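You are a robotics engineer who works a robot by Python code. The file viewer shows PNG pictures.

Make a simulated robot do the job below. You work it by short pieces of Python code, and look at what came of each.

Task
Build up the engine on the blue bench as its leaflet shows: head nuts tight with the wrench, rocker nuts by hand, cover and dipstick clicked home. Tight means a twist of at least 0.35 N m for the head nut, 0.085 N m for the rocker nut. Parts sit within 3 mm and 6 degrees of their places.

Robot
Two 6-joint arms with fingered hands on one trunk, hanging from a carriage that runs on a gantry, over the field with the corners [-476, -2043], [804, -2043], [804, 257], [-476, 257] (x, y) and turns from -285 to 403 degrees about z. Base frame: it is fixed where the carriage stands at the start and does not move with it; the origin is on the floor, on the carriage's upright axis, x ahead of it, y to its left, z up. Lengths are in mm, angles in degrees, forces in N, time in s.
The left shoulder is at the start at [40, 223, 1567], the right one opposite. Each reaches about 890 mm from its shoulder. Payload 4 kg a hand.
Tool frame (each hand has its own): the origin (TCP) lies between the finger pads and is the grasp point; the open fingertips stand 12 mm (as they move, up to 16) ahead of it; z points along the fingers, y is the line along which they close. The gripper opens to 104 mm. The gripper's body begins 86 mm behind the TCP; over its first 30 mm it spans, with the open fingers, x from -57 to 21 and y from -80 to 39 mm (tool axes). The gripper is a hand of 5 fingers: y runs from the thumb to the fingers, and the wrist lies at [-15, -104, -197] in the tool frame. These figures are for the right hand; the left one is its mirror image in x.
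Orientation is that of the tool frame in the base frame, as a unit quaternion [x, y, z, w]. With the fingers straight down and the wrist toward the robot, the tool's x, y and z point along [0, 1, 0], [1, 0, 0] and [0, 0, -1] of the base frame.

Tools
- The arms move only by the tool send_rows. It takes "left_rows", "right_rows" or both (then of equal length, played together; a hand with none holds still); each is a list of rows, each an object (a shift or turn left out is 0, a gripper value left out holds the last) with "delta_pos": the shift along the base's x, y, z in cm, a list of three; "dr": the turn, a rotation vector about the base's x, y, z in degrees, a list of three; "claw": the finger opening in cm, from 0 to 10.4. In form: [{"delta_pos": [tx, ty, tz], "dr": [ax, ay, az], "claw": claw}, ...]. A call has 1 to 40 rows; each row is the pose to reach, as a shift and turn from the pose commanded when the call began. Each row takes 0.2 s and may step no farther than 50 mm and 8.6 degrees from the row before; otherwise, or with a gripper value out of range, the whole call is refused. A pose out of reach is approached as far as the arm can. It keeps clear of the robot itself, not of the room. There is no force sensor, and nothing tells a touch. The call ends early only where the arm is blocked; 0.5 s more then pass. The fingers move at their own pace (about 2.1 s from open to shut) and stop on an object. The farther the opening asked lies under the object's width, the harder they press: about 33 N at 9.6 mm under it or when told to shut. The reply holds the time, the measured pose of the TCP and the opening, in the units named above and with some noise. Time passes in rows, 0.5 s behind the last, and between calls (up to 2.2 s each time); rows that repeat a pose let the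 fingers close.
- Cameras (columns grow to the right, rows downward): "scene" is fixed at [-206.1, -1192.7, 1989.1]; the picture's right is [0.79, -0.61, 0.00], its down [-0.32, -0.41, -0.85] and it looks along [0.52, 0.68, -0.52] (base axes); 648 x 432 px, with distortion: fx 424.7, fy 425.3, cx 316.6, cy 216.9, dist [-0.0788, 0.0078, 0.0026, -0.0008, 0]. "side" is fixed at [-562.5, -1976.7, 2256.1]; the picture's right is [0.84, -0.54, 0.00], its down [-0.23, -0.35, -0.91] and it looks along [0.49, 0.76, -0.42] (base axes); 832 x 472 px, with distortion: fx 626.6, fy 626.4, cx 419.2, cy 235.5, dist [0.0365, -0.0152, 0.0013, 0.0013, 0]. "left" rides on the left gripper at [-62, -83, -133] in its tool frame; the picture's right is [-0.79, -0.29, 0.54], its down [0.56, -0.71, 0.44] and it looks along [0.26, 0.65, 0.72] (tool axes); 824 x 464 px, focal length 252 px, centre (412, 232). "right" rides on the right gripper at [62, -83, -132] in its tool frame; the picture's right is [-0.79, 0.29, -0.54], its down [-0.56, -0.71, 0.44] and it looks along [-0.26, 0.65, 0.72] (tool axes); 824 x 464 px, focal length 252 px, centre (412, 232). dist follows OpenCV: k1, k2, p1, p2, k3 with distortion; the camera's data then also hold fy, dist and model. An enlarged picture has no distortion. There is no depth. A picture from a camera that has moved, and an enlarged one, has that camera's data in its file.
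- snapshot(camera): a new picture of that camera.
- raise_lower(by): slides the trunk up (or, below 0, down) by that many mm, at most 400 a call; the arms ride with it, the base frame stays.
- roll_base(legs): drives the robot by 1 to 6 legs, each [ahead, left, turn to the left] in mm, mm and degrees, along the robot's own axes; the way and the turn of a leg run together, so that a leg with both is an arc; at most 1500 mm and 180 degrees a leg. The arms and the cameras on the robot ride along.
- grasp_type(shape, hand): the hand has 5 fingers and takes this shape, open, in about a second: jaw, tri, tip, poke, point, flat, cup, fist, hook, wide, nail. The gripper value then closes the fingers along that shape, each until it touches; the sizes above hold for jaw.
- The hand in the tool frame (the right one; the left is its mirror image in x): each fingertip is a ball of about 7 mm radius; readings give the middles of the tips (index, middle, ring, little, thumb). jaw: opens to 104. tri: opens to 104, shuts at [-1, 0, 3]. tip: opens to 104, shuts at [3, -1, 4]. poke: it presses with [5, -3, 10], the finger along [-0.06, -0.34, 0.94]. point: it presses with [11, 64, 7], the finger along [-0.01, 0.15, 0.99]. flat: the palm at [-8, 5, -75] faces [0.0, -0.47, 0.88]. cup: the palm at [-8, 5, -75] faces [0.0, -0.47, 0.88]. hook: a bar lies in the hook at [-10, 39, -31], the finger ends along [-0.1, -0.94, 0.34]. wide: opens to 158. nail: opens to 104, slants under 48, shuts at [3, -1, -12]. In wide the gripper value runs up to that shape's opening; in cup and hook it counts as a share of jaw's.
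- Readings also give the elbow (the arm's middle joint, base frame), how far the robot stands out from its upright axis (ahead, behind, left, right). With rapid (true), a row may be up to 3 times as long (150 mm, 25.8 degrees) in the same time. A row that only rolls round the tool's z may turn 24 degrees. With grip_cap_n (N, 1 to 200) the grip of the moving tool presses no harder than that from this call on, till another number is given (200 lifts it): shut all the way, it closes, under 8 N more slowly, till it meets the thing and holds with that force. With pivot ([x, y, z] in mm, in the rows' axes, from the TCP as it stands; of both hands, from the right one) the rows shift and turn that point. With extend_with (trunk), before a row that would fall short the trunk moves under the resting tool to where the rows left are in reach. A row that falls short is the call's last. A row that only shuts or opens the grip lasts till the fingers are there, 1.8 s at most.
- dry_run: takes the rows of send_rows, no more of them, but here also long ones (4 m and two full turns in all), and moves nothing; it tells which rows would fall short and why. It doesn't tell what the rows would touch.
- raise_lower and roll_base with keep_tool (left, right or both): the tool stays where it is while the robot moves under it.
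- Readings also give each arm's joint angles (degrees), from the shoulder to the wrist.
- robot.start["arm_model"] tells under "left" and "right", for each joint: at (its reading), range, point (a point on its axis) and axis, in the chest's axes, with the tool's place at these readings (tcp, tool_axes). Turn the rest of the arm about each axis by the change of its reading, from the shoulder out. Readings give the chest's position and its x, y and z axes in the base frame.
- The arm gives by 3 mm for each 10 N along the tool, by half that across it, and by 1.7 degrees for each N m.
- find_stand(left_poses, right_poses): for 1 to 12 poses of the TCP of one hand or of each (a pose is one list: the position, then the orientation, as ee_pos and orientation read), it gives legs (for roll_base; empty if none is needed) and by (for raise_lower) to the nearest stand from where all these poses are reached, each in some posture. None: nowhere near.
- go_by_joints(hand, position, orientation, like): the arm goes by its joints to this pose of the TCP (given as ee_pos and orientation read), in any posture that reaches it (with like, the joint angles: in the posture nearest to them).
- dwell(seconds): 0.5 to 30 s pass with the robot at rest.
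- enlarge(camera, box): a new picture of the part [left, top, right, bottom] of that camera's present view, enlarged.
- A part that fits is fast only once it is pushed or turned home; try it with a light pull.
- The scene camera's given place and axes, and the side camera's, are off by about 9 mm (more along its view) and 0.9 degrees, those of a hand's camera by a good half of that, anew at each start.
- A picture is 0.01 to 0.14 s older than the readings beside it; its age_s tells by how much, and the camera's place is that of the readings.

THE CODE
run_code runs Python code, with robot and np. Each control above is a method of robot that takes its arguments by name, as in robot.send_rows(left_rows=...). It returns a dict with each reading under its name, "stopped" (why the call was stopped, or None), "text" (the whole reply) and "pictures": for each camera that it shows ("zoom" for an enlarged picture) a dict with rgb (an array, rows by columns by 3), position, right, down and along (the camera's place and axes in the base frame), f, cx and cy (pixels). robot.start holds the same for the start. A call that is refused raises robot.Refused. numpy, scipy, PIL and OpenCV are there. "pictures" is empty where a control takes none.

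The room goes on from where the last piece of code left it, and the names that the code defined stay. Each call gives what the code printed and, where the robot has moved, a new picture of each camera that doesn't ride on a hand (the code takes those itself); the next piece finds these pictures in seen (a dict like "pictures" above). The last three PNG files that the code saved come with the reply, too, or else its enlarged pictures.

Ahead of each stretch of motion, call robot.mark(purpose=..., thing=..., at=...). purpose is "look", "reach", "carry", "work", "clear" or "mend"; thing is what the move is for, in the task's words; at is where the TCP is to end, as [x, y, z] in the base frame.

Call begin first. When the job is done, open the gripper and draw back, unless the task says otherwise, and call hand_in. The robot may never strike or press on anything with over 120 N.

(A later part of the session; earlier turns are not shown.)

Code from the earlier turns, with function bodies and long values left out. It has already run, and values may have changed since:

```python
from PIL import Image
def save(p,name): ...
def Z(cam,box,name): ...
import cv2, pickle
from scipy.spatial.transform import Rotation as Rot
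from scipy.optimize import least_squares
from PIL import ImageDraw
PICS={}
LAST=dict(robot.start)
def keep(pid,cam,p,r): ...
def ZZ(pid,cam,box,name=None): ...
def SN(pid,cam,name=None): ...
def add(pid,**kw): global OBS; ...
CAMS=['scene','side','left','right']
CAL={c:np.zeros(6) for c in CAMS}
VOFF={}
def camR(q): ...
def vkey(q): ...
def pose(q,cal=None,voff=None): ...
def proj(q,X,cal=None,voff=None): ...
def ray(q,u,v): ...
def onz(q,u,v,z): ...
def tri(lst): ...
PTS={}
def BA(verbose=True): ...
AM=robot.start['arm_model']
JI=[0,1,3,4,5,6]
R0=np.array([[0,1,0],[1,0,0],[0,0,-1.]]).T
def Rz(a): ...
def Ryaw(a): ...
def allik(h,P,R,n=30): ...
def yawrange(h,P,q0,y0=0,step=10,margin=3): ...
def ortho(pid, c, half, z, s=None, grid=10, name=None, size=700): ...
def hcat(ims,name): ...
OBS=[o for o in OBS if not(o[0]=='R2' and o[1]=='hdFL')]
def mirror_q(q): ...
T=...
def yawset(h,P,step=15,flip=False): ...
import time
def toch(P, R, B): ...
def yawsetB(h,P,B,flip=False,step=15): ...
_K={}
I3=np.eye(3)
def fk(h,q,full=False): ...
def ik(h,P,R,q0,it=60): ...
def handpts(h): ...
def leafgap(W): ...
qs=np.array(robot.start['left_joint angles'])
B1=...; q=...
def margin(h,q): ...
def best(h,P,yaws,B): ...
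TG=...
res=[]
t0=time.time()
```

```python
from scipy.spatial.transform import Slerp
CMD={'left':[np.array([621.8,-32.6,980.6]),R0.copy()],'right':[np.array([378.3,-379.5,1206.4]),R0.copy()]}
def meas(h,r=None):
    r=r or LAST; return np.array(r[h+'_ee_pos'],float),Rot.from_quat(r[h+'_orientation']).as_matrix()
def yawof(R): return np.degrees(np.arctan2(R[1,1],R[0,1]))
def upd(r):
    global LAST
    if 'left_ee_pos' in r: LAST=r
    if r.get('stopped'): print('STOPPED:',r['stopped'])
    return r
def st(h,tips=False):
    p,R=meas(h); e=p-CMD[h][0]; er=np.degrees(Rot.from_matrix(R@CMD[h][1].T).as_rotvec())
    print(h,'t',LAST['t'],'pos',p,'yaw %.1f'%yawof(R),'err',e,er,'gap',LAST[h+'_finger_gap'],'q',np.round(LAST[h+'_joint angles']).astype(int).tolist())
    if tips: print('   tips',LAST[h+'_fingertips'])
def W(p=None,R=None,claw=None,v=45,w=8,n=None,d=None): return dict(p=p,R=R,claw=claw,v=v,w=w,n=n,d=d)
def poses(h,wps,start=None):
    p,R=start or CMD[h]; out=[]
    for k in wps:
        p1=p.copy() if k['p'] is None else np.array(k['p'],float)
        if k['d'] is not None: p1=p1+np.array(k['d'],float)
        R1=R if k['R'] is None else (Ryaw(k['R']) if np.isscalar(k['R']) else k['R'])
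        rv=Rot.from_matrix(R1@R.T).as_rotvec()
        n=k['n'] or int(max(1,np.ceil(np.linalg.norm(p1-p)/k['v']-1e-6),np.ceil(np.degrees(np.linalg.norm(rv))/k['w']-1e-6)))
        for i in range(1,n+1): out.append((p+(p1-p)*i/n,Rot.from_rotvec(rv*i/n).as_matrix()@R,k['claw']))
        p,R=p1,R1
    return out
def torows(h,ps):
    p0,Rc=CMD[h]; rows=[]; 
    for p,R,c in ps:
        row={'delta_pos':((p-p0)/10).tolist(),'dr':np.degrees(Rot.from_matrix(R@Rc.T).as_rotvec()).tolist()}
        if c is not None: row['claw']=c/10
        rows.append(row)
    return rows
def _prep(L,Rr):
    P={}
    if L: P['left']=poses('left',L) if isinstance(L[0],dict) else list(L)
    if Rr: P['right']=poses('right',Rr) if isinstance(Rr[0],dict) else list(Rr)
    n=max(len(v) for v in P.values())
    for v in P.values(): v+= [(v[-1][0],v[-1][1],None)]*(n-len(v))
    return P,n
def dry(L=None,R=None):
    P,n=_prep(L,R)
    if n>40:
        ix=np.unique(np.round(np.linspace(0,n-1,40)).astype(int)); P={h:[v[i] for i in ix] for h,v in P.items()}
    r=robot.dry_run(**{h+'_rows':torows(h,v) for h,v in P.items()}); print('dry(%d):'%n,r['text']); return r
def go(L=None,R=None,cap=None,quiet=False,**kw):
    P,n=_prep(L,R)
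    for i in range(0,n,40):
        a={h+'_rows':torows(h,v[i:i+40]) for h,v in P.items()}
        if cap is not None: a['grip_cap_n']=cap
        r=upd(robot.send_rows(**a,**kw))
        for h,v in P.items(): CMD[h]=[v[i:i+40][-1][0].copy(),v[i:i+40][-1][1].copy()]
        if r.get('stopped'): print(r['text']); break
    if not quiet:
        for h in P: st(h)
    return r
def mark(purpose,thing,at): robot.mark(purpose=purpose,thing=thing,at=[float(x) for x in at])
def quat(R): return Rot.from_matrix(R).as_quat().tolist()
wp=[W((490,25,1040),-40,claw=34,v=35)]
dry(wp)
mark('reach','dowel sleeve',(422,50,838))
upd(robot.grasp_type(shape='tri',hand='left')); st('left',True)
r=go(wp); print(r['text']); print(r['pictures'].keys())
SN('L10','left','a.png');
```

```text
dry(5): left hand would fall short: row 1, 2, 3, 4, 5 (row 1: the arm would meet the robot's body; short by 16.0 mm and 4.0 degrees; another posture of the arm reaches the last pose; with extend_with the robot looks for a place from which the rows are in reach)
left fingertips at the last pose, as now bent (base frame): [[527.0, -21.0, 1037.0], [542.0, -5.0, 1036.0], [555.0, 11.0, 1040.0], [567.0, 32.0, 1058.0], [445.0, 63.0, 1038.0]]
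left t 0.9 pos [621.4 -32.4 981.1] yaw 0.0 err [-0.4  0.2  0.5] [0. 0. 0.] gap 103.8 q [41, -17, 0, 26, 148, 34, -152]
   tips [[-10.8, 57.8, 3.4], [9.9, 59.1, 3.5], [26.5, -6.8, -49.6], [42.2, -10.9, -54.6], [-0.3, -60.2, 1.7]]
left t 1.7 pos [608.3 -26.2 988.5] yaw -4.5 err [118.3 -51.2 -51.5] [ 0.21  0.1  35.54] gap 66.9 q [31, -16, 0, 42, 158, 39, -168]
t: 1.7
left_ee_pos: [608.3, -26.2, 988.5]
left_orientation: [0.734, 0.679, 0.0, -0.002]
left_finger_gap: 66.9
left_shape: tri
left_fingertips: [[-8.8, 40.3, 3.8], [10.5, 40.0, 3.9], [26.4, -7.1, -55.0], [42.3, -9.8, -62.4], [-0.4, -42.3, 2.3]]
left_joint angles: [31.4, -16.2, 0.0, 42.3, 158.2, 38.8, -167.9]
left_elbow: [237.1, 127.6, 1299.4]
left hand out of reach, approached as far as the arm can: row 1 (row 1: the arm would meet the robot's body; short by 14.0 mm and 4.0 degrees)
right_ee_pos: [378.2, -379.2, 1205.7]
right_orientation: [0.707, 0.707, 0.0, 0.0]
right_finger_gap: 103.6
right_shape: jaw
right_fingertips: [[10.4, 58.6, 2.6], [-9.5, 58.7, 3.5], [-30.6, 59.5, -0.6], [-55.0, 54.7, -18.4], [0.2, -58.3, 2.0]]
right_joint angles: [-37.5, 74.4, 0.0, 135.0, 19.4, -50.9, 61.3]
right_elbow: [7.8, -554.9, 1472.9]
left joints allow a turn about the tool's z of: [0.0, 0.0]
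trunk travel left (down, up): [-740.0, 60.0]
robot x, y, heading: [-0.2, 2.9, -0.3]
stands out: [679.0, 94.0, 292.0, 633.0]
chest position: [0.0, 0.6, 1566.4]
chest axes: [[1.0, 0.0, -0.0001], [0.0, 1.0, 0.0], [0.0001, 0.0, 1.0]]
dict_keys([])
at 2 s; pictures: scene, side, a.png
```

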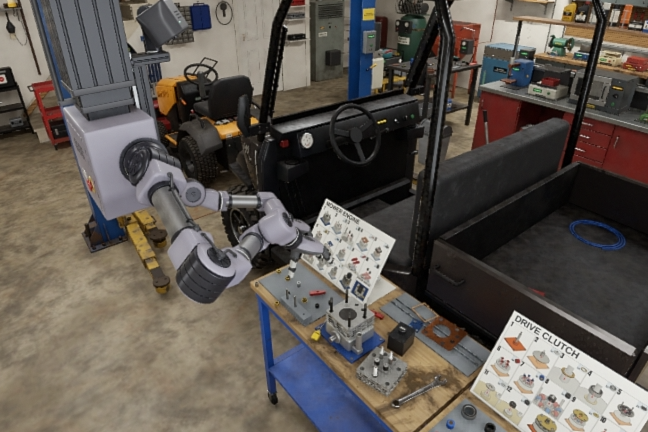

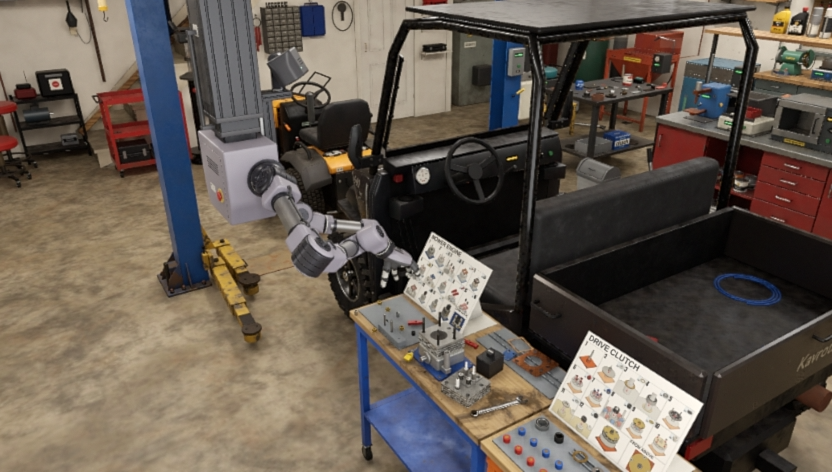

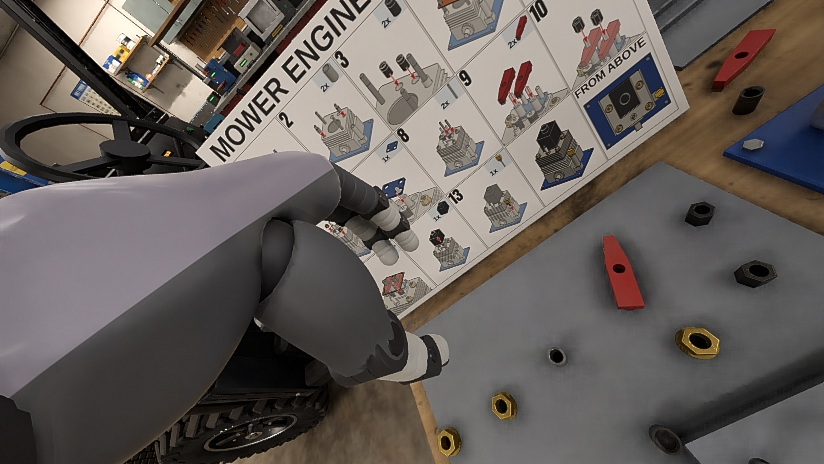

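```python
def sync(h): CMD[h]=list(meas(h))
sync('left')
_go=go
def dry(L=None,R=None,show=True):
    P,n=_prep(L,R)
    if n>40:
        ix=np.unique(np.round(np.linspace(0,n-1,40)).astype(int)); P={h:[v[i] for i in ix] for h,v in P.items()}
    r=robot.dry_run(**{h+'_rows':torows(h,v) for h,v in P.items()})
    ok='fall short' not in r['text']
    if show or not ok: print('dry(%d):'%n,' | '.join(l for l in r['text'].split('\n') if 'fingertips' not in l))
    return ok
def go(L=None,R=None,**kw):
    if not dry(L,R,show=False): raise RuntimeError('dry run failed; nothing moved')
    r=_go(L,R,**kw)
    if 'out of reach' in r['text'] or r.get('stopped'):
        print(r['text'])
        for h,w in(('left',L),('right',R)):
            if w: sync(h)
        raise RuntimeError('move ended early')
    return r
for P,y in(((490,25,1040),-60),((520,100,1040),-40),((500,150,1040),-40),((600,50,1050),-20),((560,100,1050),-60),((422,50,950),-60),((422,50,838),-60),((422,50,838),-90)):
    print(P,y); dry([W(P,y)])
print(robot.find_stand(left_poses=[[422,50,838]+quat(Ryaw(-60))]))
```

```text
(490, 25, 1040) -60
dry(7): left hand would fall short: row 1, 2, 3, 4, 5, 6, 7 (row 1: the arm is stretched; short by 20.0 mm and 8.0 degrees; another posture of the arm reaches the last pose; with extend_with the robot looks for a place from which the rows are in reach)
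(520, 100, 1040) -40
dry(5): left hand would fall short: row 1, 2, 3, 4, 5 (row 1: the arm is stretched; short by 31.0 mm and 7.0 degrees; another posture of the arm reaches the last pose; with extend_with the robot looks for a place from which the rows are in reach)
(500, 150, 1040) -40
dry(5): left hand would fall short: row 1, 2, 3, 4, 5 (row 1: the arm would meet the robot's body; short by 41.0 mm and 7.0 degrees; another posture of the arm reaches the last pose; with extend_with the robot looks for a place from which the rows are in reach)
(600, 50, 1050) -20
dry(3): left hand would fall short: row 1, 2, 3 (row 1: joint 6 at its end (1 is at the shoulder); short by 22.0 mm and 4.0 degrees; no clear posture reaches the last pose from here; it does with the tool turned by [-5.0, -14.0, 0.0] degrees about the base axes; with extend_with the robot looks for a place from which the rows are in reach)
(560, 100, 1050) -60
dry(7): left hand would fall short: row 1, 2, 3, 4, 5, 6, 7 (row 1: joint 6 at its end (1 is at the shoulder); short by 16.0 mm and 6.0 degrees; another posture of the arm reaches the last pose; with extend_with the robot looks for a place from which the rows are in reach)
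(422, 50, 950) -60
dry(7): left hand would fall short: row 1, 2, 3, 4, 5, 6, 7 (row 1: the arm would meet the robot's body; short by 29.0 mm and 8.0 degrees; another posture of the arm reaches the last pose; with extend_with the robot looks for a place from which the rows are in reach)
(422, 50, 838) -60
dry(7): left hand would fall short: row 1, 2, 3, 4, 5, 6, 7 (row 1: the arm would meet the robot's body; short by 31.0 mm and 7.0 degrees; another posture of the arm reaches the last pose; with extend_with the robot looks for a place from which the rows are in reach)
(422, 50, 838) -90
dry(11): left hand would fall short: row 1, 2, 3, 4, 5, 6, 7, 8, 9, 10, 11 (row 1: joint 6 at its end (1 is at the shoulder); short by 15.0 mm and 5.0 degrees; the last pose is in reach with the trunk moved by -100.0 mm; with extend_with the robot looks for a place from which the rows are in reach)
{'stopped': None, 'text': 'legs: []\nby: -200.0', 'legs': [], 'by': -200.0, 'pictures': {}}
at 2 s; pictures: scene, side
```

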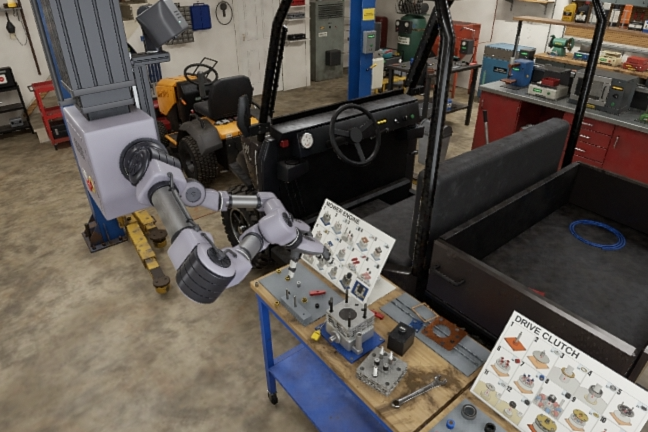

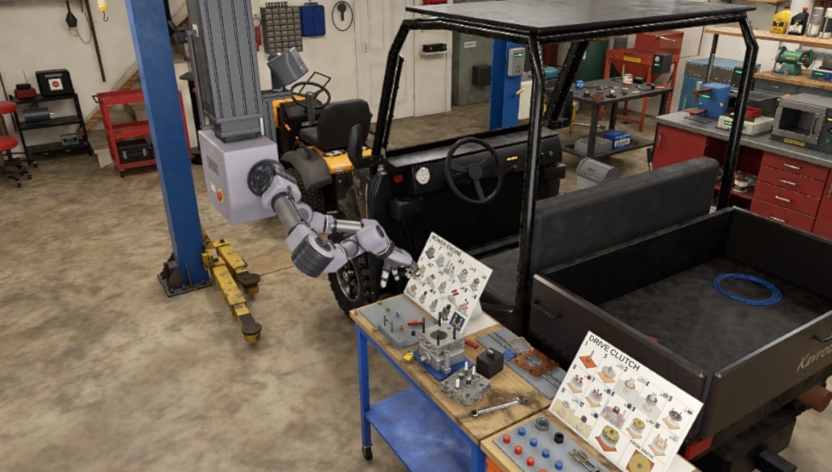

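```python
qs=np.array(LAST['left_joint angles'])
for PA,yA in(([425,55,1010],-55),([430,60,960],-50)):
    q,e=ik('left',*toch(PA,Ryaw(yA),[0,0,0,1566]),[15,-10,0,70,-40,-50,0]); print(PA,q.round(0),e)
    for s in np.linspace(0,1,9):
        p,R=fk('left',qs+(q-qs)*s); Wp=p+[0,0,1566]+handpts('left')@R.T; print('    ',(p+[0,0,1566]).round(0),'minz',Wp[:,2].min().round(0),'leaf',leafgap(Wp).min().round(0))
    # wrist first, then shoulder and elbow
    for s in np.linspace(0,1,7):
        qq=qs.copy(); qq[4:]+=(q-qs)[4:]*s
        p,R=fk('left',qq); Wp=p+[0,0,1566]+handpts('left')@R.T; print('   w',(p+[0,0,1566]).round(0),'minz',Wp[:,2].min().round(0),'leaf',leafgap(Wp).min().round(0))
for P,y,z in(((422,50,838),-55,1490),((422,50,838),-45,1490),((422,50,920),-45,1490),((468,125,1050),-45,1490)):
    print(P,y,ik('left',*toch(P,Ryaw(y),[0,0,0,z]),[15,-10,0,70,-40,-50,0]))
```

```text
[425, 55, 1010] [ -1. -22.   0.  95.  10. -74. -60.] 0.0029913259458712424
     [608. -26. 987.] minz 983.0 leaf 88.0
     [ 652.   -6. 1014.] minz 993.0 leaf 74.0
     [ 675.   -6. 1054.] minz 1018.0 leaf 88.0
     [ 673.  -22. 1089.] minz 1044.0 leaf 119.0
     [ 648.  -44. 1104.] minz 1056.0 leaf 154.0
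     [ 606.  -57. 1093.] minz 1049.0 leaf 183.0
     [ 554.  -47. 1064.] minz 1028.0 leaf 206.0
     [ 493.   -8. 1030.] minz 1008.0 leaf 225.0
     [ 425.   55. 1010.] minz 1006.0 leaf 254.0
   w [608. -26. 987.] minz 983.0 leaf 88.0
   w [ 670.   -3. 1014.] minz 990.0 leaf 61.0
   w [ 697.  -22. 1047.] minz 1010.0 leaf 68.0
   w [ 679.  -60. 1052.] minz 1011.0 leaf 90.0
   w [ 625.  -75. 1019.] minz 986.0 leaf 116.0
   w [554. -36. 973.] minz 960.0 leaf 135.0
   w [487.  52. 956.] minz 933.0 leaf 164.0
[430, 60, 960] [ -0. -19.   0.  86.  12. -63. -57.] 0.0003659210107892303
     [608. -26. 987.] minz 983.0 leaf 88.0
     [ 644.   -1. 1001.] minz 982.0 leaf 74.0
     [ 664.    6. 1027.] minz 994.0 leaf 81.0
     [ 663.   -4. 1050.] minz 1009.0 leaf 103.0
     [ 642.  -21. 1058.] minz 1013.0 leaf 130.0
     [ 604.  -33. 1045.] minz 1003.0 leaf 154.0
     [ 553.  -27. 1016.] minz 982.0 leaf 176.0
     [494.   5. 983.] minz 962.0 leaf 197.0
     [430.  60. 960.] minz 956.0 leaf 224.0
   w [608. -26. 987.] minz 983.0 leaf 88.0
   w [ 667.    0. 1010.] minz 988.0 leaf 61.0
   w [ 696.  -11. 1040.] minz 1004.0 leaf 63.0
   w [ 688.  -43. 1048.] minz 1009.0 leaf 80.0
   w [ 647.  -60. 1023.] minz 989.0 leaf 98.0
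   w [588. -34. 981.] minz 964.0 leaf 111.0
   w [528.  38. 955.] minz 940.0 leaf 130.0
(422, 50, 838) -55 (array([  2.27, -16.83,   0.  ,  75.  ,  16.35, -57.27, -63.93]), np.float64(0.01691610286974215))
(422, 50, 838) -45 (array([ -0.2 , -18.67,   0.  ,  76.35,  10.95, -51.19, -54.33]), np.float64(4.922977099121841e-05))
(422, 50, 920) -45 (array([ -3.47, -23.  ,   0.  ,  93.98,   4.78, -65.72, -52.86]), np.float64(9.968149667979022))
(468, 125, 1050) -45 (array([  6.59, -15.23,   0.  , 110.3 ,  10.92, -90.58, -44.11]), np.float64(1.8720763308560226e-05))
at 2 s; pictures: none, as the robot has not moved
```

```python
PA=np.array([400,200,1010.]); yA=-50
q,e=ik('left',*toch(PA,Ryaw(yA),[0,0,0,1566]),[15,-10,0,70,-40,-50,0]); print(q,e)
for s in np.linspace(0,1,9):
    p,R=fk('left',qs+(q-qs)*s); Wp=p+[0,0,1566]+handpts('left')@R.T; print('    ',(p+[0,0,1566]).round(0),'minz',Wp[:,2].min().round(0),'leaf',leafgap(Wp).min().round(0))
mark('reach','dowel sleeve',(422,50,838))
upd(robot.go_by_joints(hand='left',position=PA.tolist(),orientation=quat(Ryaw(yA)),like=q.tolist()))
CMD['left']=[PA,Ryaw(yA)]; st('left',True)
SN('L11','left','a.png')
upd(robot.roll_base(legs=[[30,-150,0]])); print(LAST['text'])
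SN('L12','left','b.png')
upd(robot.raise_lower(by=-76)); print(LAST['text'])
SN('L13','left','c.png');
```

```text
[ -6.77   2.31   0.   105.28  30.64 -74.36 -51.23] 0.04536967479263191
     [608. -26. 987.] minz 983.0 leaf 88.0
     [ 656.   29. 1007.] minz 986.0 leaf 68.0
     [ 679.   63. 1043.] minz 1006.0 leaf 80.0
     [ 676.   74. 1075.] minz 1029.0 leaf 110.0
     [ 648.   73. 1089.] minz 1041.0 leaf 146.0
     [ 601.   73. 1080.] minz 1034.0 leaf 179.0
     [ 541.   91. 1052.] minz 1016.0 leaf 208.0
     [ 472.  135. 1023.] minz 1001.0 leaf 237.0
     [ 400.  200. 1010.] minz 1006.0 leaf 275.0
left t 5.9 pos [ 400.1  201.  1010. ] yaw -50.1 err [0.1 1.  0. ] [-0.07 -0.15 -0.12] gap 34.3 q [-7, 2, 0, 105, 31, -74, -51]
   tips [[-8.7, 24.3, 3.5], [9.5, 24.9, 4.2], [26.4, -7.1, -55.0], [42.0, -10.5, -60.0], [0.5, -24.9, 3.6]]
t: 7.6
left_ee_pos: [430.5, 49.3, 1010.5]
left_orientation: [0.94, 0.341, 0.0, 0.0]
left_finger_gap: 34.3
left_shape: tri
left_fingertips: [[-8.7, 24.3, 3.5], [9.5, 24.9, 4.2], [26.4, -7.1, -55.0], [42.0, -10.5, -60.0], [0.5, -24.9, 3.6]]
left_joint angles: [-6.8, 2.3, 0.0, 105.1, 30.7, -74.2, -51.4]
left_elbow: [59.0, 83.9, 1220.2]
right_ee_pos: [407.9, -529.9, 1207.6]
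right_orientation: [0.706, 0.708, 0.0, 0.0]
right_finger_gap: 103.6
right_shape: jaw
right_fingertips: [[10.4, 58.6, 2.6], [-9.5, 58.7, 3.5], [-30.6, 59.5, -0.6], [-55.0, 54.7, -18.4], [0.2, -58.3, 2.0]]
right_joint angles: [-37.6, 74.4, 0.0, 135.0, 19.3, -50.9, 61.4]
right_elbow: [35.9, -702.8, 1475.3]
trunk travel left (down, up): [-740.0, 60.0]
robot x, y, heading: [29.6, -149.1, 0.1]
stands out: [463.0, 94.0, 340.0, 633.0]
chest position: [29.3, -151.2, 1566.6]
chest axes: [[1.0, 0.0013, 0.0], [-0.0013, 1.0, -0.0001], [0.0, 0.0001, 1.0]]
t: 9.0
left_ee_pos: [430.3, 49.2, 935.8]
left_orientation: [0.94, 0.341, 0.0, 0.0]
left_finger_gap: 34.3
left_shape: tri
left_fingertips: [[-8.7, 24.3, 3.5], [9.5, 24.9, 4.2], [26.4, -7.1, -55.0], [42.0, -10.5, -60.0], [0.5, -24.9, 3.6]]
left_joint angles: [-6.8, 2.4, 0.0, 105.4, 30.8, -74.4, -51.3]
left_elbow: [58.9, 84.3, 1146.3]
right_ee_pos: [410.2, -530.4, 1131.5]
right_orientation: [0.706, 0.708, 0.0, 0.0]
right_finger_gap: 103.7
right_shape: jaw
right_fingertips: [[10.4, 58.6, 2.6], [-9.5, 58.7, 3.5], [-30.6, 59.5, -0.6], [-55.0, 54.7, -18.4], [0.2, -58.3, 2.0]]
right_joint angles: [-37.5, 74.6, 0.0, 135.1, 19.4, -50.9, 61.6]
right_elbow: [38.4, -706.5, 1396.9]
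trunk travel left (down, up): [-664.0, 136.0]
robot x, y, heading: [28.5, -151.6, -0.0]
stands out: [463.0, 94.0, 340.0, 633.0]
chest position: [30.8, -151.3, 1490.9]
chest axes: [[1.0, 0.0014, 0.0002], [-0.0014, 1.0, -0.0004], [-0.0002, 0.0004, 1.0]]
at 9 s; pictures: scene, side, a.png, b.png, c.png
```

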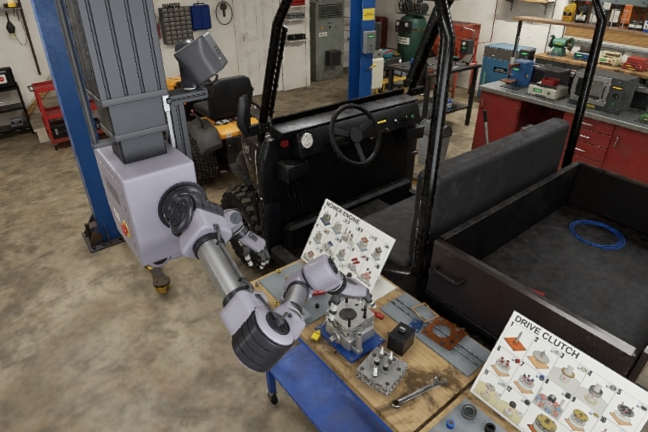

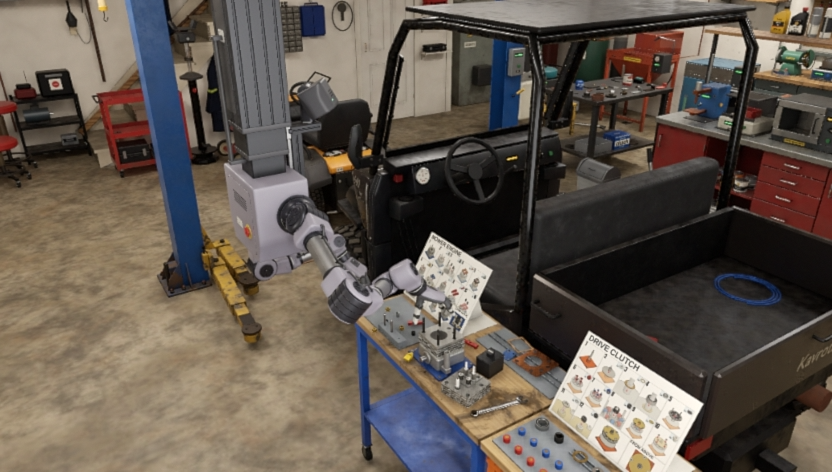

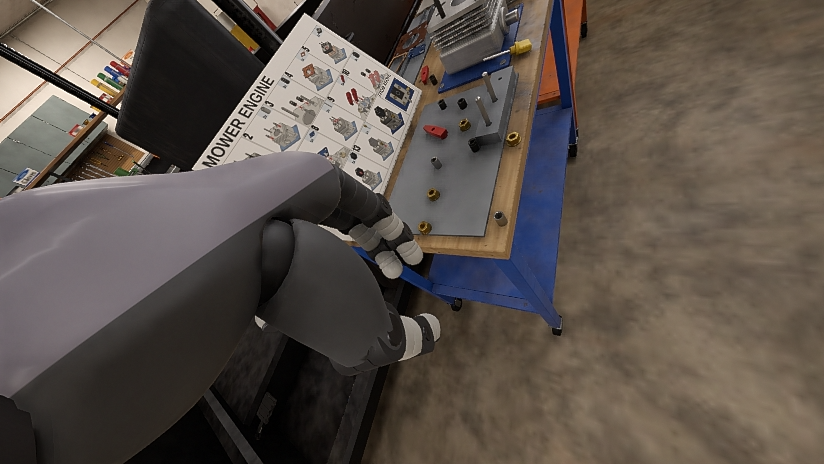

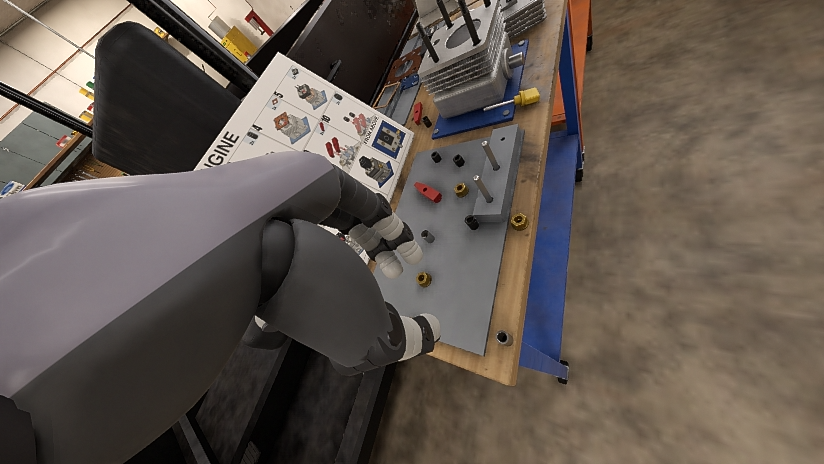

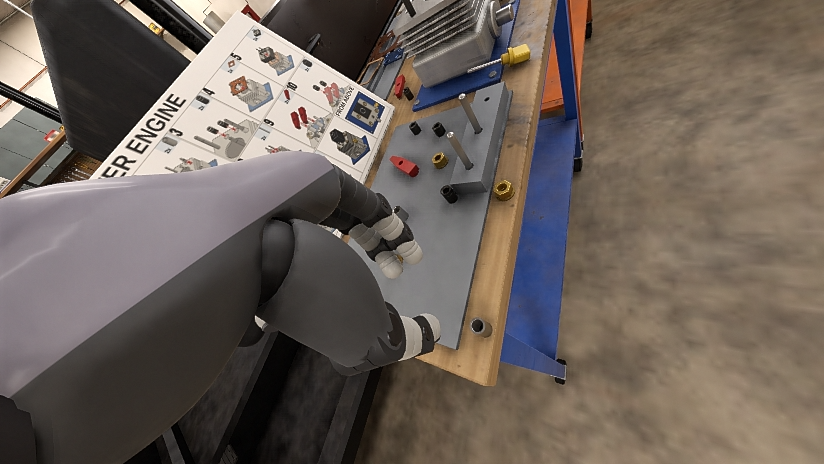

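```python
def look(pid,cam,X,half=25,name=None):
    # enlarged picture around world point X, half = half height of the view in mm
    q=SN('_t',cam); uv=proj(q,X); p,R=pose(q); d=(np.array(X)-p)@R[:,2]
    H,Wd=q['rgb'].shape[:2]; hh=max(q['f']*half/d,H/12.+.5); hw=hh*Wd/H
    cx=np.clip(uv[0],hw,Wd-hw); cy=np.clip(uv[1],hh,H-hh)
    return ZZ(pid,cam,[max(0,cx-hw),max(0,cy-hh),min(Wd,cx+hw),min(H,cy+hh)],name)
def circ(c,r,n=48,R=I3):
    a=np.linspace(0,2*np.pi,n+1); return np.array(c,float)+(R@np.stack([r*np.cos(a),r*np.sin(a),0*a])).T
def ballc(q,c,r=7):
    p,_=pose(q); d=np.array(c)-p; d/=np.linalg.norm(d); u=np.cross(d,[0.3,0.1,1]); u/=np.linalg.norm(u); v=np.cross(d,u)
    return circ(c,r,R=np.stack([u,v,d],1))
def over(pid,curves=(),pts=(),crop=None,s=1,name=None):
    q=PICS[pid]; I=Image.fromarray(q['rgb']); o=np.zeros(2)
    if crop is not None: I=I.crop(crop); o=np.array(crop[:2])
    if s!=1: I=I.resize((int(I.width*s),int(I.height*s)),Image.BICUBIC)
    d=ImageDraw.Draw(I)
    T=lambda X:(proj(q,X)-o+.5)*s-.5
    for i,c in enumerate(curves):
        col=(0,255,0)
        if isinstance(c,tuple): c,col=c
        for u in T(c): d.point(tuple(u),fill=col)
    for X in pts:
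        u=T(X); d.line([u[0]-4,u[1],u[0]+4,u[1]],fill=(255,0,255)); d.line([u[0],u[1]-4,u[0],u[1]+4],fill=(255,0,255))
    if name: I.save(name)
    return I
MOUNT={}
def toolof(q):
    h=q['cam']; Rm,pm=MOUNT[h]; R=camR(q)@Rm.T; return q['position']-R@pm,R
for h in('left','right'):
    q=SN('_t',h); p,R=meas(h); MOUNT[h]=(R.T@camR(q),R.T@(q['position']-p)); print(h,MOUNT[h])
    q=robot.start['pictures'].get(h)
for i in range(3): print(SN('_t','left')['position'],SN('_t','right')['position'])
def tipsW(h,q=None):
    p,R=meas(h) if q is None else toolof(q); return p+np.array(LAST[h+'_fingertips'])@R.T
q=ZZ('L14','left',[340,220,540,360]); 
over('L14',[ballc(q,t) for t in tipsW('left',q)[[0,1,4]]]+[circ(PTS['V1'],7)],name='a.png')
ZZ('L15','left',[370,90,570,230],'b.png');
ZZ('L16','left',[360,0,560,120],'c.png');
```

```text
left (array([[-0.79,  0.56,  0.26],
       [-0.29, -0.71,  0.65],
       [ 0.54,  0.44,  0.72]]), array([ -60.34,  -82.34, -132.1 ]))
right (array([[-0.79, -0.56, -0.26],
       [ 0.29, -0.71,  0.65],
       [-0.54,  0.44,  0.72]]), array([  61.74,  -84.13, -131.8 ]))
[ 331.2   73.7 1067.9] [ 325.9 -468.9 1263.3]
[ 331.2   73.7 1067.9] [ 325.9 -468.9 1263.3]
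[ 331.2   73.7 1067.9] [ 325.9 -468.9 1263.3]
at 9 s; pictures: a.png, b.png, c.png
```

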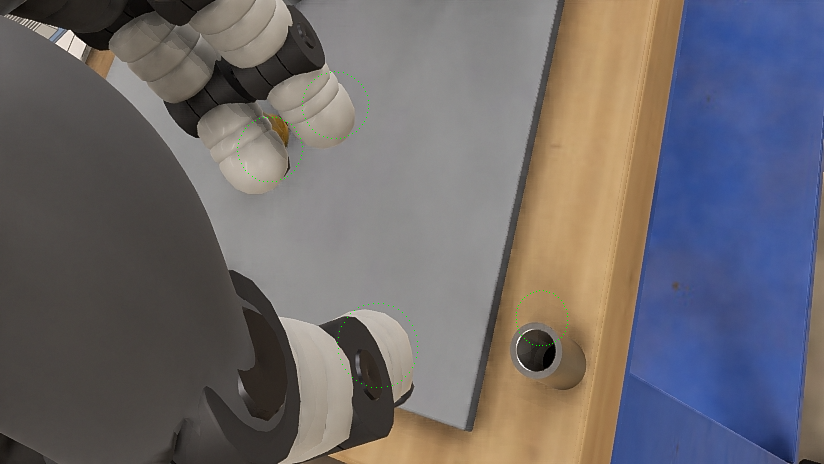

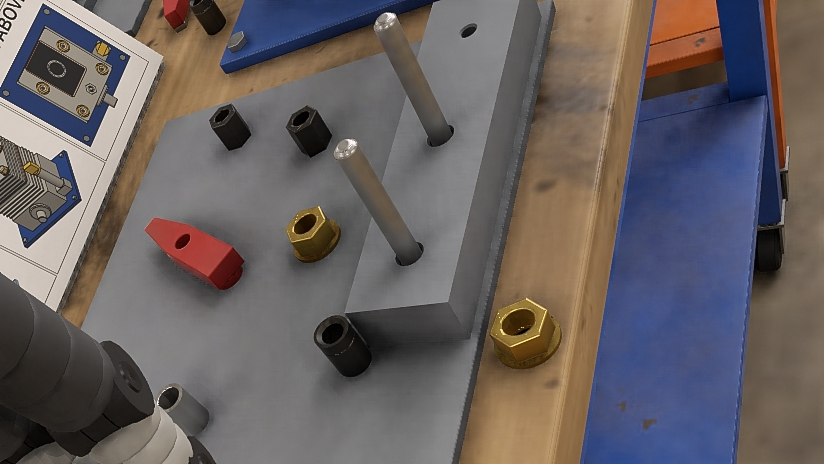

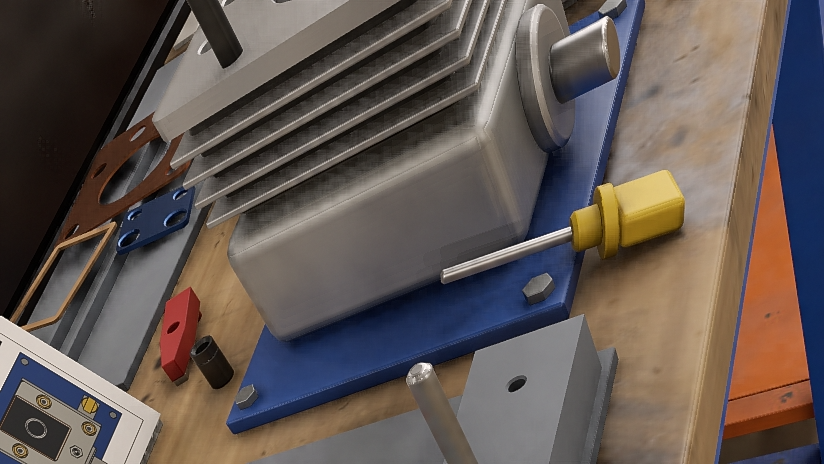

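```python
for i in range(5):
    upd(robot.dwell(seconds=0.5)); 
    out=[]
    for h in('left','right'):
        q=SN('_t',h); p,R=meas(h); out+=[p,q['position'],R.T@(q['position']-p),np.degrees(Rot.from_matrix(R.T@camR(q)@MOUNT[h][0].T).as_rotvec())]
    print(LAST['t'],*out[:4],'|',*out[4:],LAST['chest position'])
print(repr(LAST['left_orientation']),repr(q['right']))
```

```text
9.6 [428.8  48.7 933.1] [ 330.4   73.5 1067. ] [ -59.61  -82.12 -133.9 ] [-0.1  -0.01 -0.11] | [ 408.9 -529.6 1131.7] [ 325.4 -468.4 1262.8] [  61.44  -83.33 -131.1 ] [0.01 0.02 0.02] [30.6, -151.0, 1490.9]
10.1 [428.9  48.6 933.1] [ 330.5   73.4 1067. ] [ -59.61  -82.12 -133.9 ] [-0.11 -0.01 -0.11] | [ 408.9 -529.7 1131.7] [ 325.5 -468.4 1262.8] [  61.54  -83.23 -131.1 ] [0.01 0.01 0.02] [30.6, -151.0, 1490.9]
10.6 [428.9  48.6 933.1] [ 330.5   73.5 1067. ] [ -59.55  -82.2  -133.9 ] [-0.11 -0.01 -0.11] | [ 408.9 -529.7 1131.7] [ 325.5 -468.4 1262.8] [  61.54  -83.23 -131.1 ] [0.   0.01 0.02] [30.6, -151.0, 1490.9]
11.1 [428.9  48.6 933.1] [ 330.5   73.4 1067. ] [ -59.61  -82.12 -133.9 ] [-0.11 -0.01 -0.11] | [ 408.9 -529.7 1131.7] [ 325.6 -468.  1263.9] [  61.94  -83.13 -132.2 ] [0.02 0.03 0.03] [30.6, -151.0, 1490.9]
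11.6 [428.9  48.6 933.1] [ 330.5   73.4 1067. ] [ -59.61  -82.12 -133.9 ] [-0.11 -0.01 -0.11] | [ 408.9 -529.7 1131.7] [ 325.5 -468.  1263.9] [  61.94  -83.23 -132.2 ] [0.03 0.03 0.03] [30.6, -151.0, 1490.9]
[0.94, 0.341, 0.0, 0.0] array([ 0.29, -0.79,  0.54])
at 12 s; pictures: scene, side
```

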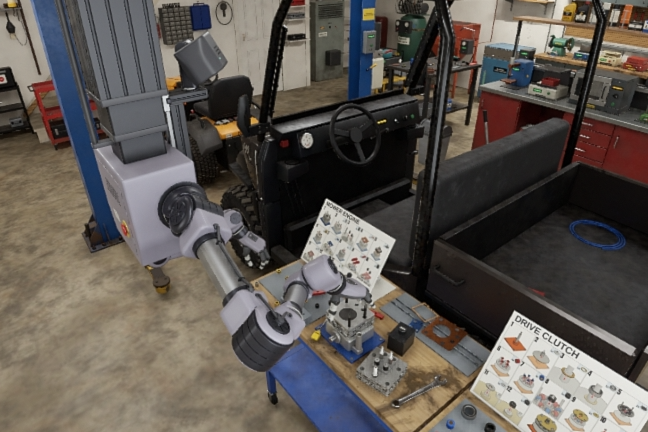

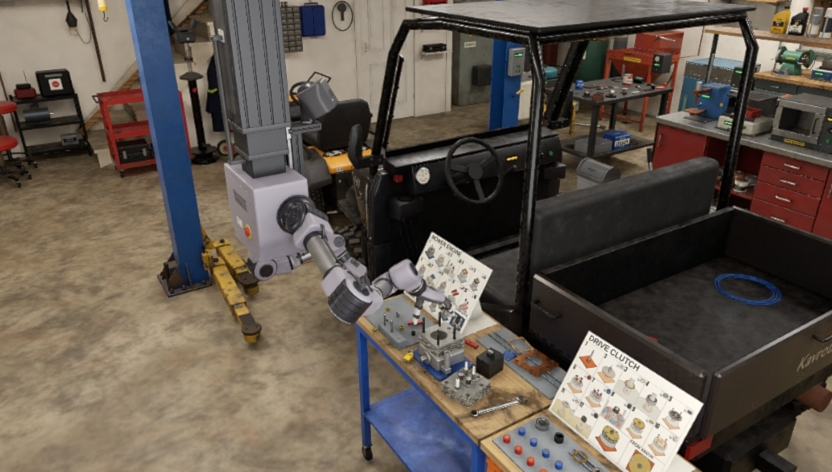

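```python
from scipy.sparse import lil_matrix
NOM={'left':np.array([-62,-83,-133.]),'right':np.array([62,-83,-132.])}
MR={}
for h,pid in(('left','L0'),('right','R0')): MR[h]=R0.T@camR(PICS[pid]); MOUNT[h]=(MR[h],NOM[h])
def vkey(q): return q.get('view') or (q['cam'],)+tuple(np.round(q['position'],1))
TOBS=[]  # (pid, tool point, u, v, sigma px)
def projT(q,Xt,cal=None):
    if isinstance(q,str): q=PICS[q]
    h=q['cam']; c=(cal or CAL)[h]; Rm,pm=MOUNT[h]
    Y=(np.asarray(Xt,float)-(pm+Rm@c[:3]))@(Rm@cv2.Rodrigues(c[3:6])[0])
    return np.stack([q['cx']+q['f']*Y[...,0]/Y[...,2],q['cy']+q['f']*Y[...,1]/Y[...,2]],-1)
def pose(q,cal=None,voff=None):
    c=(cal or CAL)[q['cam']]
    if 'R0' not in q: q['R0']=camR(q); q['vk']=vkey(q)
    if 'vk' not in q: q['vk']=vkey(q)
    Rq=q['R0']; p=q['position']+Rq@c[:3]; R=Rq@cv2.Rodrigues(np.array(c[3:6]))[0]
    v=(VOFF if voff is None else voff).get(q['vk'])
    if v is not None: p=p+v[:3]; R=cv2.Rodrigues(np.array(v[3:]))[0]@R
    return p,R
def toolof(q):   # tool pose that goes with the (corrected) camera pose of this picture
    if isinstance(q,str): q=PICS[q]
    h=q['cam']; Rm,pm=MOUNT[h]; c=CAL[h]; p,R=pose(q)
    Rt=R@(Rm@cv2.Rodrigues(np.array(c[3:6]))[0]).T; return p-Rt@(pm+Rm@c[:3]),Rt
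EXTRA=[]
def BA(verbose=True,thr=0):
    names=sorted({o[1] for o in OBS})
    names=[n for n in names if len({vkey(PICS[o[0]]) for o in OBS if o[1]==n})>=2]
    obs=[o for o in OBS if o[1] in names]
    X0=np.array([PTS[n] if n in PTS else tri([(o[0],o[2],o[3]) for o in obs if o[1]==n]) for n in names])
    idx={n:i for i,n in enumerate(names)}; by={}
    for o in obs: by.setdefault(o[0],[]).append(o)
    views=sorted({vkey(PICS[p]) for p in by if PICS[p]['cam'] in('left','right')},key=str); nv=len(views); o3=24+6*nv
    byA={pid:(np.array([idx[o[1]] for o in l]),np.array([o[2:] for o in l])) for pid,l in by.items()}
    def res(x):
        cal={c:x[6*i:6*i+6] for i,c in enumerate(CAMS)}; vo={v:x[24+6*i:30+6*i] for i,v in enumerate(views)}; X=x[o3:].reshape(-1,3); out=[]
        for pid,(ii,uv) in byA.items():
            q=PICS[pid]; sg=0.6 if q['f']<300 else (1.0 if q['cam'] in('left','right') else 1.3)
            out.append(((proj(q,X[ii],cal,vo)-uv)/sg).ravel())
        for c in CAMS:
            s=(6,np.radians(.6)) if c in('scene','side') else (3,np.radians(.35))
            out+= [cal[c][:3]/s[0],cal[c][3:]/s[1]]
        for v in views: out+=[vo[v][:3]/0.8,vo[v][3:]/np.radians(.08)]
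        for pid,Xt,u,v,sg in TOBS: out.append((projT(pid,Xt,cal)-[u,v])/sg)
        for f in EXTRA: out.append(np.atleast_1d(f(lambda n:X[idx[n]])))
        return np.concatenate(out)
    x0=np.concatenate([CAL[c] for c in CAMS]+[VOFF.get(v,np.zeros(6)) for v in views]+[X0.ravel()])
    s=least_squares(res,x0,x_scale='jac',loss='soft_l1',f_scale=1.5,max_nfev=25)
    for i,c in enumerate(CAMS): CAL[c]=s.x[6*i:6*i+6]
    for i,v in enumerate(views): VOFF[v]=s.x[24+6*i:30+6*i]
    for n,X in zip(names,s.x[o3:].reshape(-1,3)): PTS[n]=X
    for c in CAMS: print(c,CAL[c][:3],np.degrees(CAL[c][3:]))
    for n in names:
        e=[(o[0],round(float(np.linalg.norm(proj(o[0],PTS[n])-o[2:])),1)) for o in obs if o[1]==n]
        if verbose is True or (verbose and n in verbose) or max(x[1] for x in e)>4: print(n,PTS[n],[x for x in e if x[1]>thr])
    if verbose is True:
        for v in views: print(v[0],VOFF[v][:3],np.degrees(VOFF[v][3:]))
        for pid,Xt,u,v,sg in TOBS: print('tip',pid,projT(pid,Xt)-[u,v])
add('L14',V1=(536,349))
add('L15',P2=(386,20),P1=(346,148),HH=(468,30),B2=(223,113),B1=(300,118),N3=(306,222),K1=(182,241),T1=(332,331),N4=(518,321),bBL=(236,40))
add('L16',P2=(420,373),HH=(517,384),bFL=(538,285),bBL=(245,395),K2=(173,327),T2=(202,346),gp4=(128,240),g1=(139,132))
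BA(False)
def sheet(pid,names,half=14,s=6,name=None,cols=8):
    # crops around predicted points, the cross at the prediction
    ims=[];lab=[]
    for n in names:
        X=PTS[n] if isinstance(n,str) else n; u=proj(pid,X); H,Wd=PICS[pid]['rgb'].shape[:2]
        if not(3<u[0]<Wd-3 and 3<u[1]<H-3): continue
        b=(int(u[0])-half,int(u[1])-half,int(u[0])+half,int(u[1])+half); I=over(pid,pts=[X],crop=b,s=s); ImageDraw.Draw(I).text((2,2),str(n),fill=(255,255,0)); ims.append(I); lab.append((n,b[:2]))
    w=2*half*s; rows=(len(ims)+cols-1)//cols; o=Image.new('RGB',(w*min(cols,len(ims)),w*rows))
    for i,I in enumerate(ims): o.paste(I,((i%cols)*w,(i//cols)*w))
    if name: o.save(name)
    SHEET[pid]=({n:(b,((i%cols)*w,(i//cols)*w)) for i,(n,b) in enumerate(lab) if isinstance(n,str)},s)
    return o
SHEET={}
def addS(pid,**kw):
    m,s=SHEET[pid]
    add(pid,**{k:(m[k][0][0]+(v[0]-m[k][1][0]+.5)/s-.5,m[k][0][1]+(v[1]-m[k][1][1]+.5)/s-.5) for k,v in kw.items()})
nm=['V1','V2','N1','N2','N3','N4','T1','K1','B1','B2','P1','P2','HH','bBL','bFL','T2']
sheet('L10',nm,name='a.png');sheet('L11',nm,name='b.png');sheet('L12',nm,name='c.png');
```

```text
scene [ -0.78  -0.55 -13.49] [ 0.18 -0.01  0.2 ]
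side [0.4  1.38 2.71] [-0.58 -0.   -0.29]
left [-1.34 -3.86  8.17] [ 0.03 -0.54  0.1 ]
right [-1.47 -1.77 -0.55] [-0.29  0.27  0.02]
g1 [ 767.93 -573.64  850.43] [('R2', 8.5), ('S3', 8.2), ('C3', 4.4), ('L16', 30.8)]
lfBR [ 690.01 -321.67  829.31] [('C5', 7.3), ('R0', 0.8), ('L0', 0.6)]
at 12 s; pictures: a.png, b.png, c.png
```

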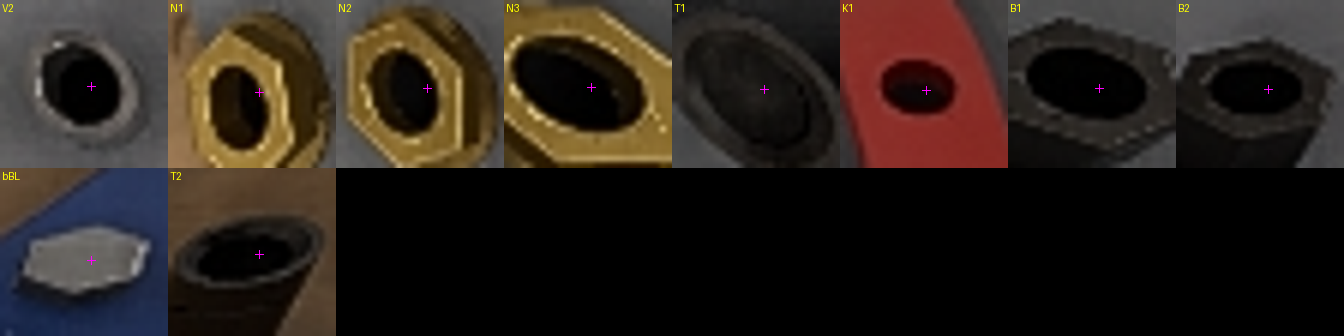

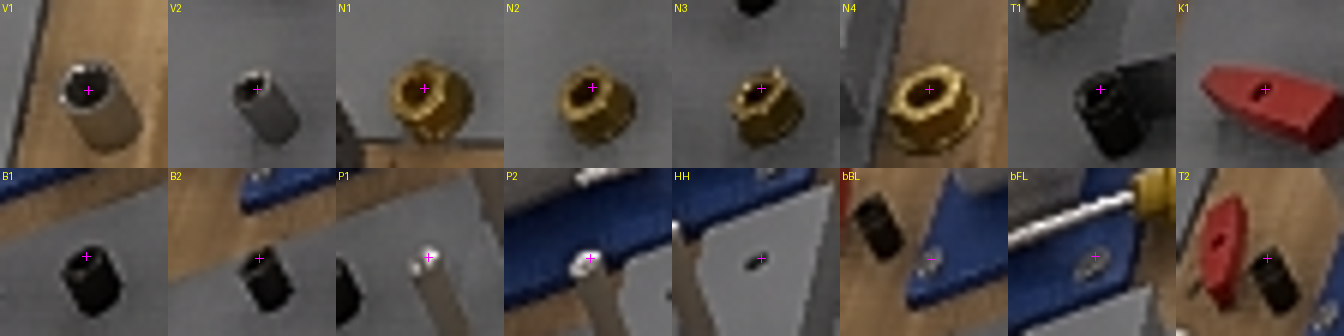

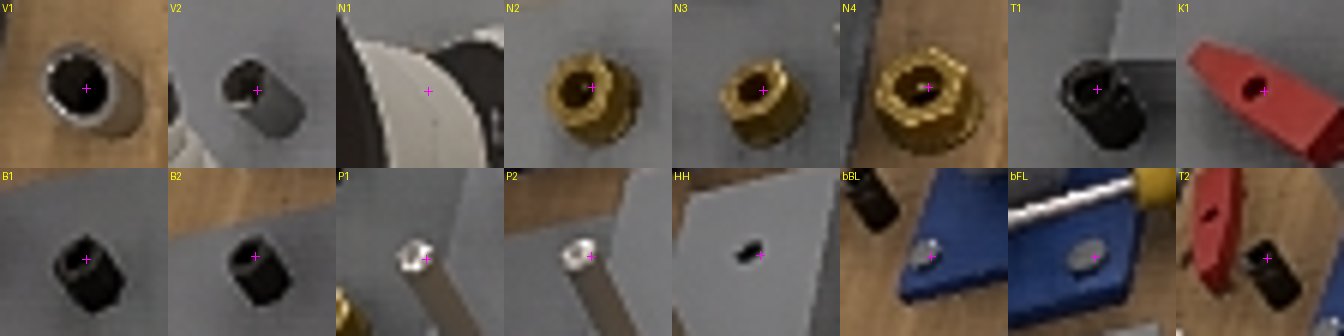

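```python
OBS=[o for o in OBS if (o[0],o[1]) not in (('L16','g1'),('C5','lfBR'))]
OBS=[(o[0],o[1],o[2]+.5,o[3]+.5) for o in OBS]
_add=add
def add(pid,**kw): _add(pid,**{k:(v[0]+.5,v[1]+.5) for k,v in kw.items()})
def over(pid,curves=(),pts=(),crop=None,s=1,name=None):
    q=PICS[pid]; I=Image.fromarray(q['rgb']); o=np.zeros(2)
    if crop is not None: I=I.crop(crop); o=np.array(crop[:2])
    if s!=1: I=I.resize((int(I.width*s),int(I.height*s)),Image.BICUBIC)
    d=ImageDraw.Draw(I); T=lambda X:(proj(q,X)-o)*s
    for c in curves:
        col=(0,255,0)
        if isinstance(c,tuple): c,col=c
        for u in T(c): d.point(tuple(np.floor(u)),fill=col)
    for X in pts:
        u=np.floor(T(X)); d.line([u[0]-4,u[1],u[0]+4,u[1]],fill=(255,0,255)); d.line([u[0],u[1]-4,u[0],u[1]+4],fill=(255,0,255))
    if name: I.save(name)
    return I
def ortho(pid,c,half,z,s=None,grid=10,name=None,size=700,curves=(),gain=1):
    q=PICS[pid]; s=s or size/(2*half); n=int(round(2*half*s))
    jj,ii=np.meshgrid(np.arange(n),np.arange(n))
    X=np.stack([c[0]+half-ii/s,c[1]+half-jj/s,np.full(ii.shape,float(z))],-1)
    uv=(proj(q,X)-.5).astype(np.float32)
    im=cv2.remap(q['rgb'],uv[...,0],uv[...,1],cv2.INTER_CUBIC)
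    if gain!=1: im=(255*(im/255.)**(1/gain)).astype(np.uint8)
    I=Image.fromarray(im).convert('RGBA'); O=Image.new('RGBA',I.size,(0,0,0,0)); d=ImageDraw.Draw(O)
    if grid:
        for x in np.arange(np.ceil((c[0]-half)/grid)*grid,c[0]+half,grid):
            i=(c[0]+half-x)*s; d.line([(0,i),(n,i)],fill=(0,255,255,50)); d.text((2,i-10),'%d'%x,fill=(255,255,0,255))
        for y in np.arange(np.ceil((c[1]-half)/grid)*grid,c[1]+half,grid):
            j=(c[1]+half-y)*s; d.line([(j,0),(j,n)],fill=(0,255,255,50)); d.text((j+1,n-12),'%d'%y,fill=(255,255,0,255))
    for cv in curves:
        col=(0,255,0)
        if isinstance(cv,tuple): cv,col=cv
        for X in cv: d.point(((c[1]+half-X[1])*s,(c[0]+half-X[0])*s),fill=col+(255,))
    I=Image.alpha_composite(I,O).convert('RGB')
    if name: I.save(name)
    return I
addS('L10',V2=(83,85),N1=(239,108),N2=(405,90),N3=(579,84),T1=(753,91),K1=(918,87),B1=(1086,83),B2=(1256,88),bBL=(86,257),T2=(250,254))
addS('L11',V1=(86,88),V2=(252,91),N1=(419,90),N2=(587,90),N3=(756,91),N4=(925,92),T1=(1096,91),K1=(1260,93),B1=(84,264),B2=(256,261),P1=(424,262),P2=(586,263),HH=(755,263),bBL=(928,263),bFL=(1091,263))
addS('L12',V1=(78,84),V2=(245,84),N2=(579,89),N3=(753,88),N4=(919,87),T1=(1086,84),K1=(1253,90),B1=(76,255),B2=(247,253),P1=(415,255),P2=(578,253),HH=(749,252),bBL=(924,254),bFL=(1087,257))
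tp=np.array(LAST['left_fingertips'])
TOBS[:]=[('L14',tp[0],318,111,5),('L14',tp[1],252,158,5)]
BA(True,thr=1.5)
q=PICS['L14']; tp_,Rt=toolof(q); print(tp_,meas('left')[0])
over('L14',[ballc(q,t) for t in tipsW('left',q)[[0,1,4]]]+[circ(PTS['V1'],7)],crop=(150,50,620,450),s=2,name='a.png');
```

```text
scene [  0.17   1.29 -14.86] [ 0.15 -0.07  0.32]
side [ 1.75  2.48 -0.54] [-0.61 -0.05 -0.14]
left [1.59 0.29 9.91] [ 0.5  -0.33 -0.03]
right [-1.8   0.11  1.29] [-0.36  0.06  0.02]
B1 [ 544.2  -211.49  841.86] []
B2 [ 596.42 -230.44  841.78] [('L15', 1.6)]
HH [ 467.45 -228.    846.92] []
K1 [ 592.95 -153.05  839.3 ] [('C2', 3.3)]
K2 [ 696.88 -383.71  833.65] []
N1 [546.63  67.33 836.31] [('L0', 3.0)]
N2 [549.43   1.56 836.83] []
N3 [ 526.25 -151.53  837.58] []
N4 [430.71 -96.38 831.13] []
P1 [ 467.51 -118.64  898.57] []
P2 [ 467.23 -173.41  898.78] []
T1 [491.99 -88.81 845.91] [('S1', 2.0)]
T2 [ 655.86 -342.4   839.82] []
V1 [425.02  52.09 838.23] []
V2 [560.16 -64.1  844.89] []
bBL [ 621.32 -304.78  830.75] []
bBR [ 621.51 -489.22  831.53] []
bFL [ 479.52 -304.17  831.18] []
bFR [ 479.31 -490.01  832.55] []
g1 [ 770.74 -571.07  835.9 ] []
g2 [ 863.72 -565.43  838.26] []
g3 [ 872.51 -634.78  834.72] []
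g4 [ 775.49 -643.55  836.91] []
g5 [ 809.3  -660.9   835.37] []
g6 [ 841.94 -659.09  836.5 ] []
gp2 [ 755.33 -540.41  831.14] []
gp3 [ 789.04 -533.01  835.65] []
gp4 [ 784.69 -506.33  834.45] []
h1 [ 594.48 -380.17  934.5 ] []
hdBL [ 528.9  -545.21  864.99] []
hdBR [ 550.89 -638.58  864.75] []
hdFL [ 460.02 -560.66  862.82] []
hdFR [ 481.62 -654.03  863.56] []
knob [ 660.97 -547.26  907.55] [('R2', 1.8)]
lfBL [684.51  90.23 822.65] []
lfBR [ 687.81 -324.48  824.71] []
lfTL [ 831.44   91.54 1086.26] [('S5', 1.6)]
lfTR [ 837.94 -324.04 1084.55] []
plug [ 473.26 -607.35  909.12] []
ring [ 472.92 -705.13  831.88] []
rs1 [ 530.62 -576.89  928.72] []
rs2 [ 537.2  -611.01  930.06] []
sA [ 501.8  -349.35  995.77] []
sB [ 573.56 -349.46  995.81] []
sC [ 573.7  -444.51  995.54] []
sD [ 502.1  -444.63  995.91] []
tube [ 515.33 -482.23  920.68] []
vs1 [ 508.9  -576.68  892.41] []
vs2 [ 515.61 -610.49  893.01] []
left [0.4  0.07 0.27] [-0.03 -0.03 -0.  ]
left [ 0.55 -0.68  0.05] [-0.05 -0.03  0.03]
left [-0.41  0.01 -0.51] [ 0.01  0.04 -0.02]
left [-0.41 -0.15 -0.55] [-0.03  0.02  0.  ]
left [-0.05  0.92  0.98] [0.09 0.01 0.  ]
right [ 0.02  0.07 -0.13] [-0.01  0.01 -0.01]
tip L14 [3.59 0.45]
tip L14 [ 2.8  -1.06]
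[432.63  49.08 935.02] [428.9  48.6 933.1]
at 12 s; pictures: a.png
```

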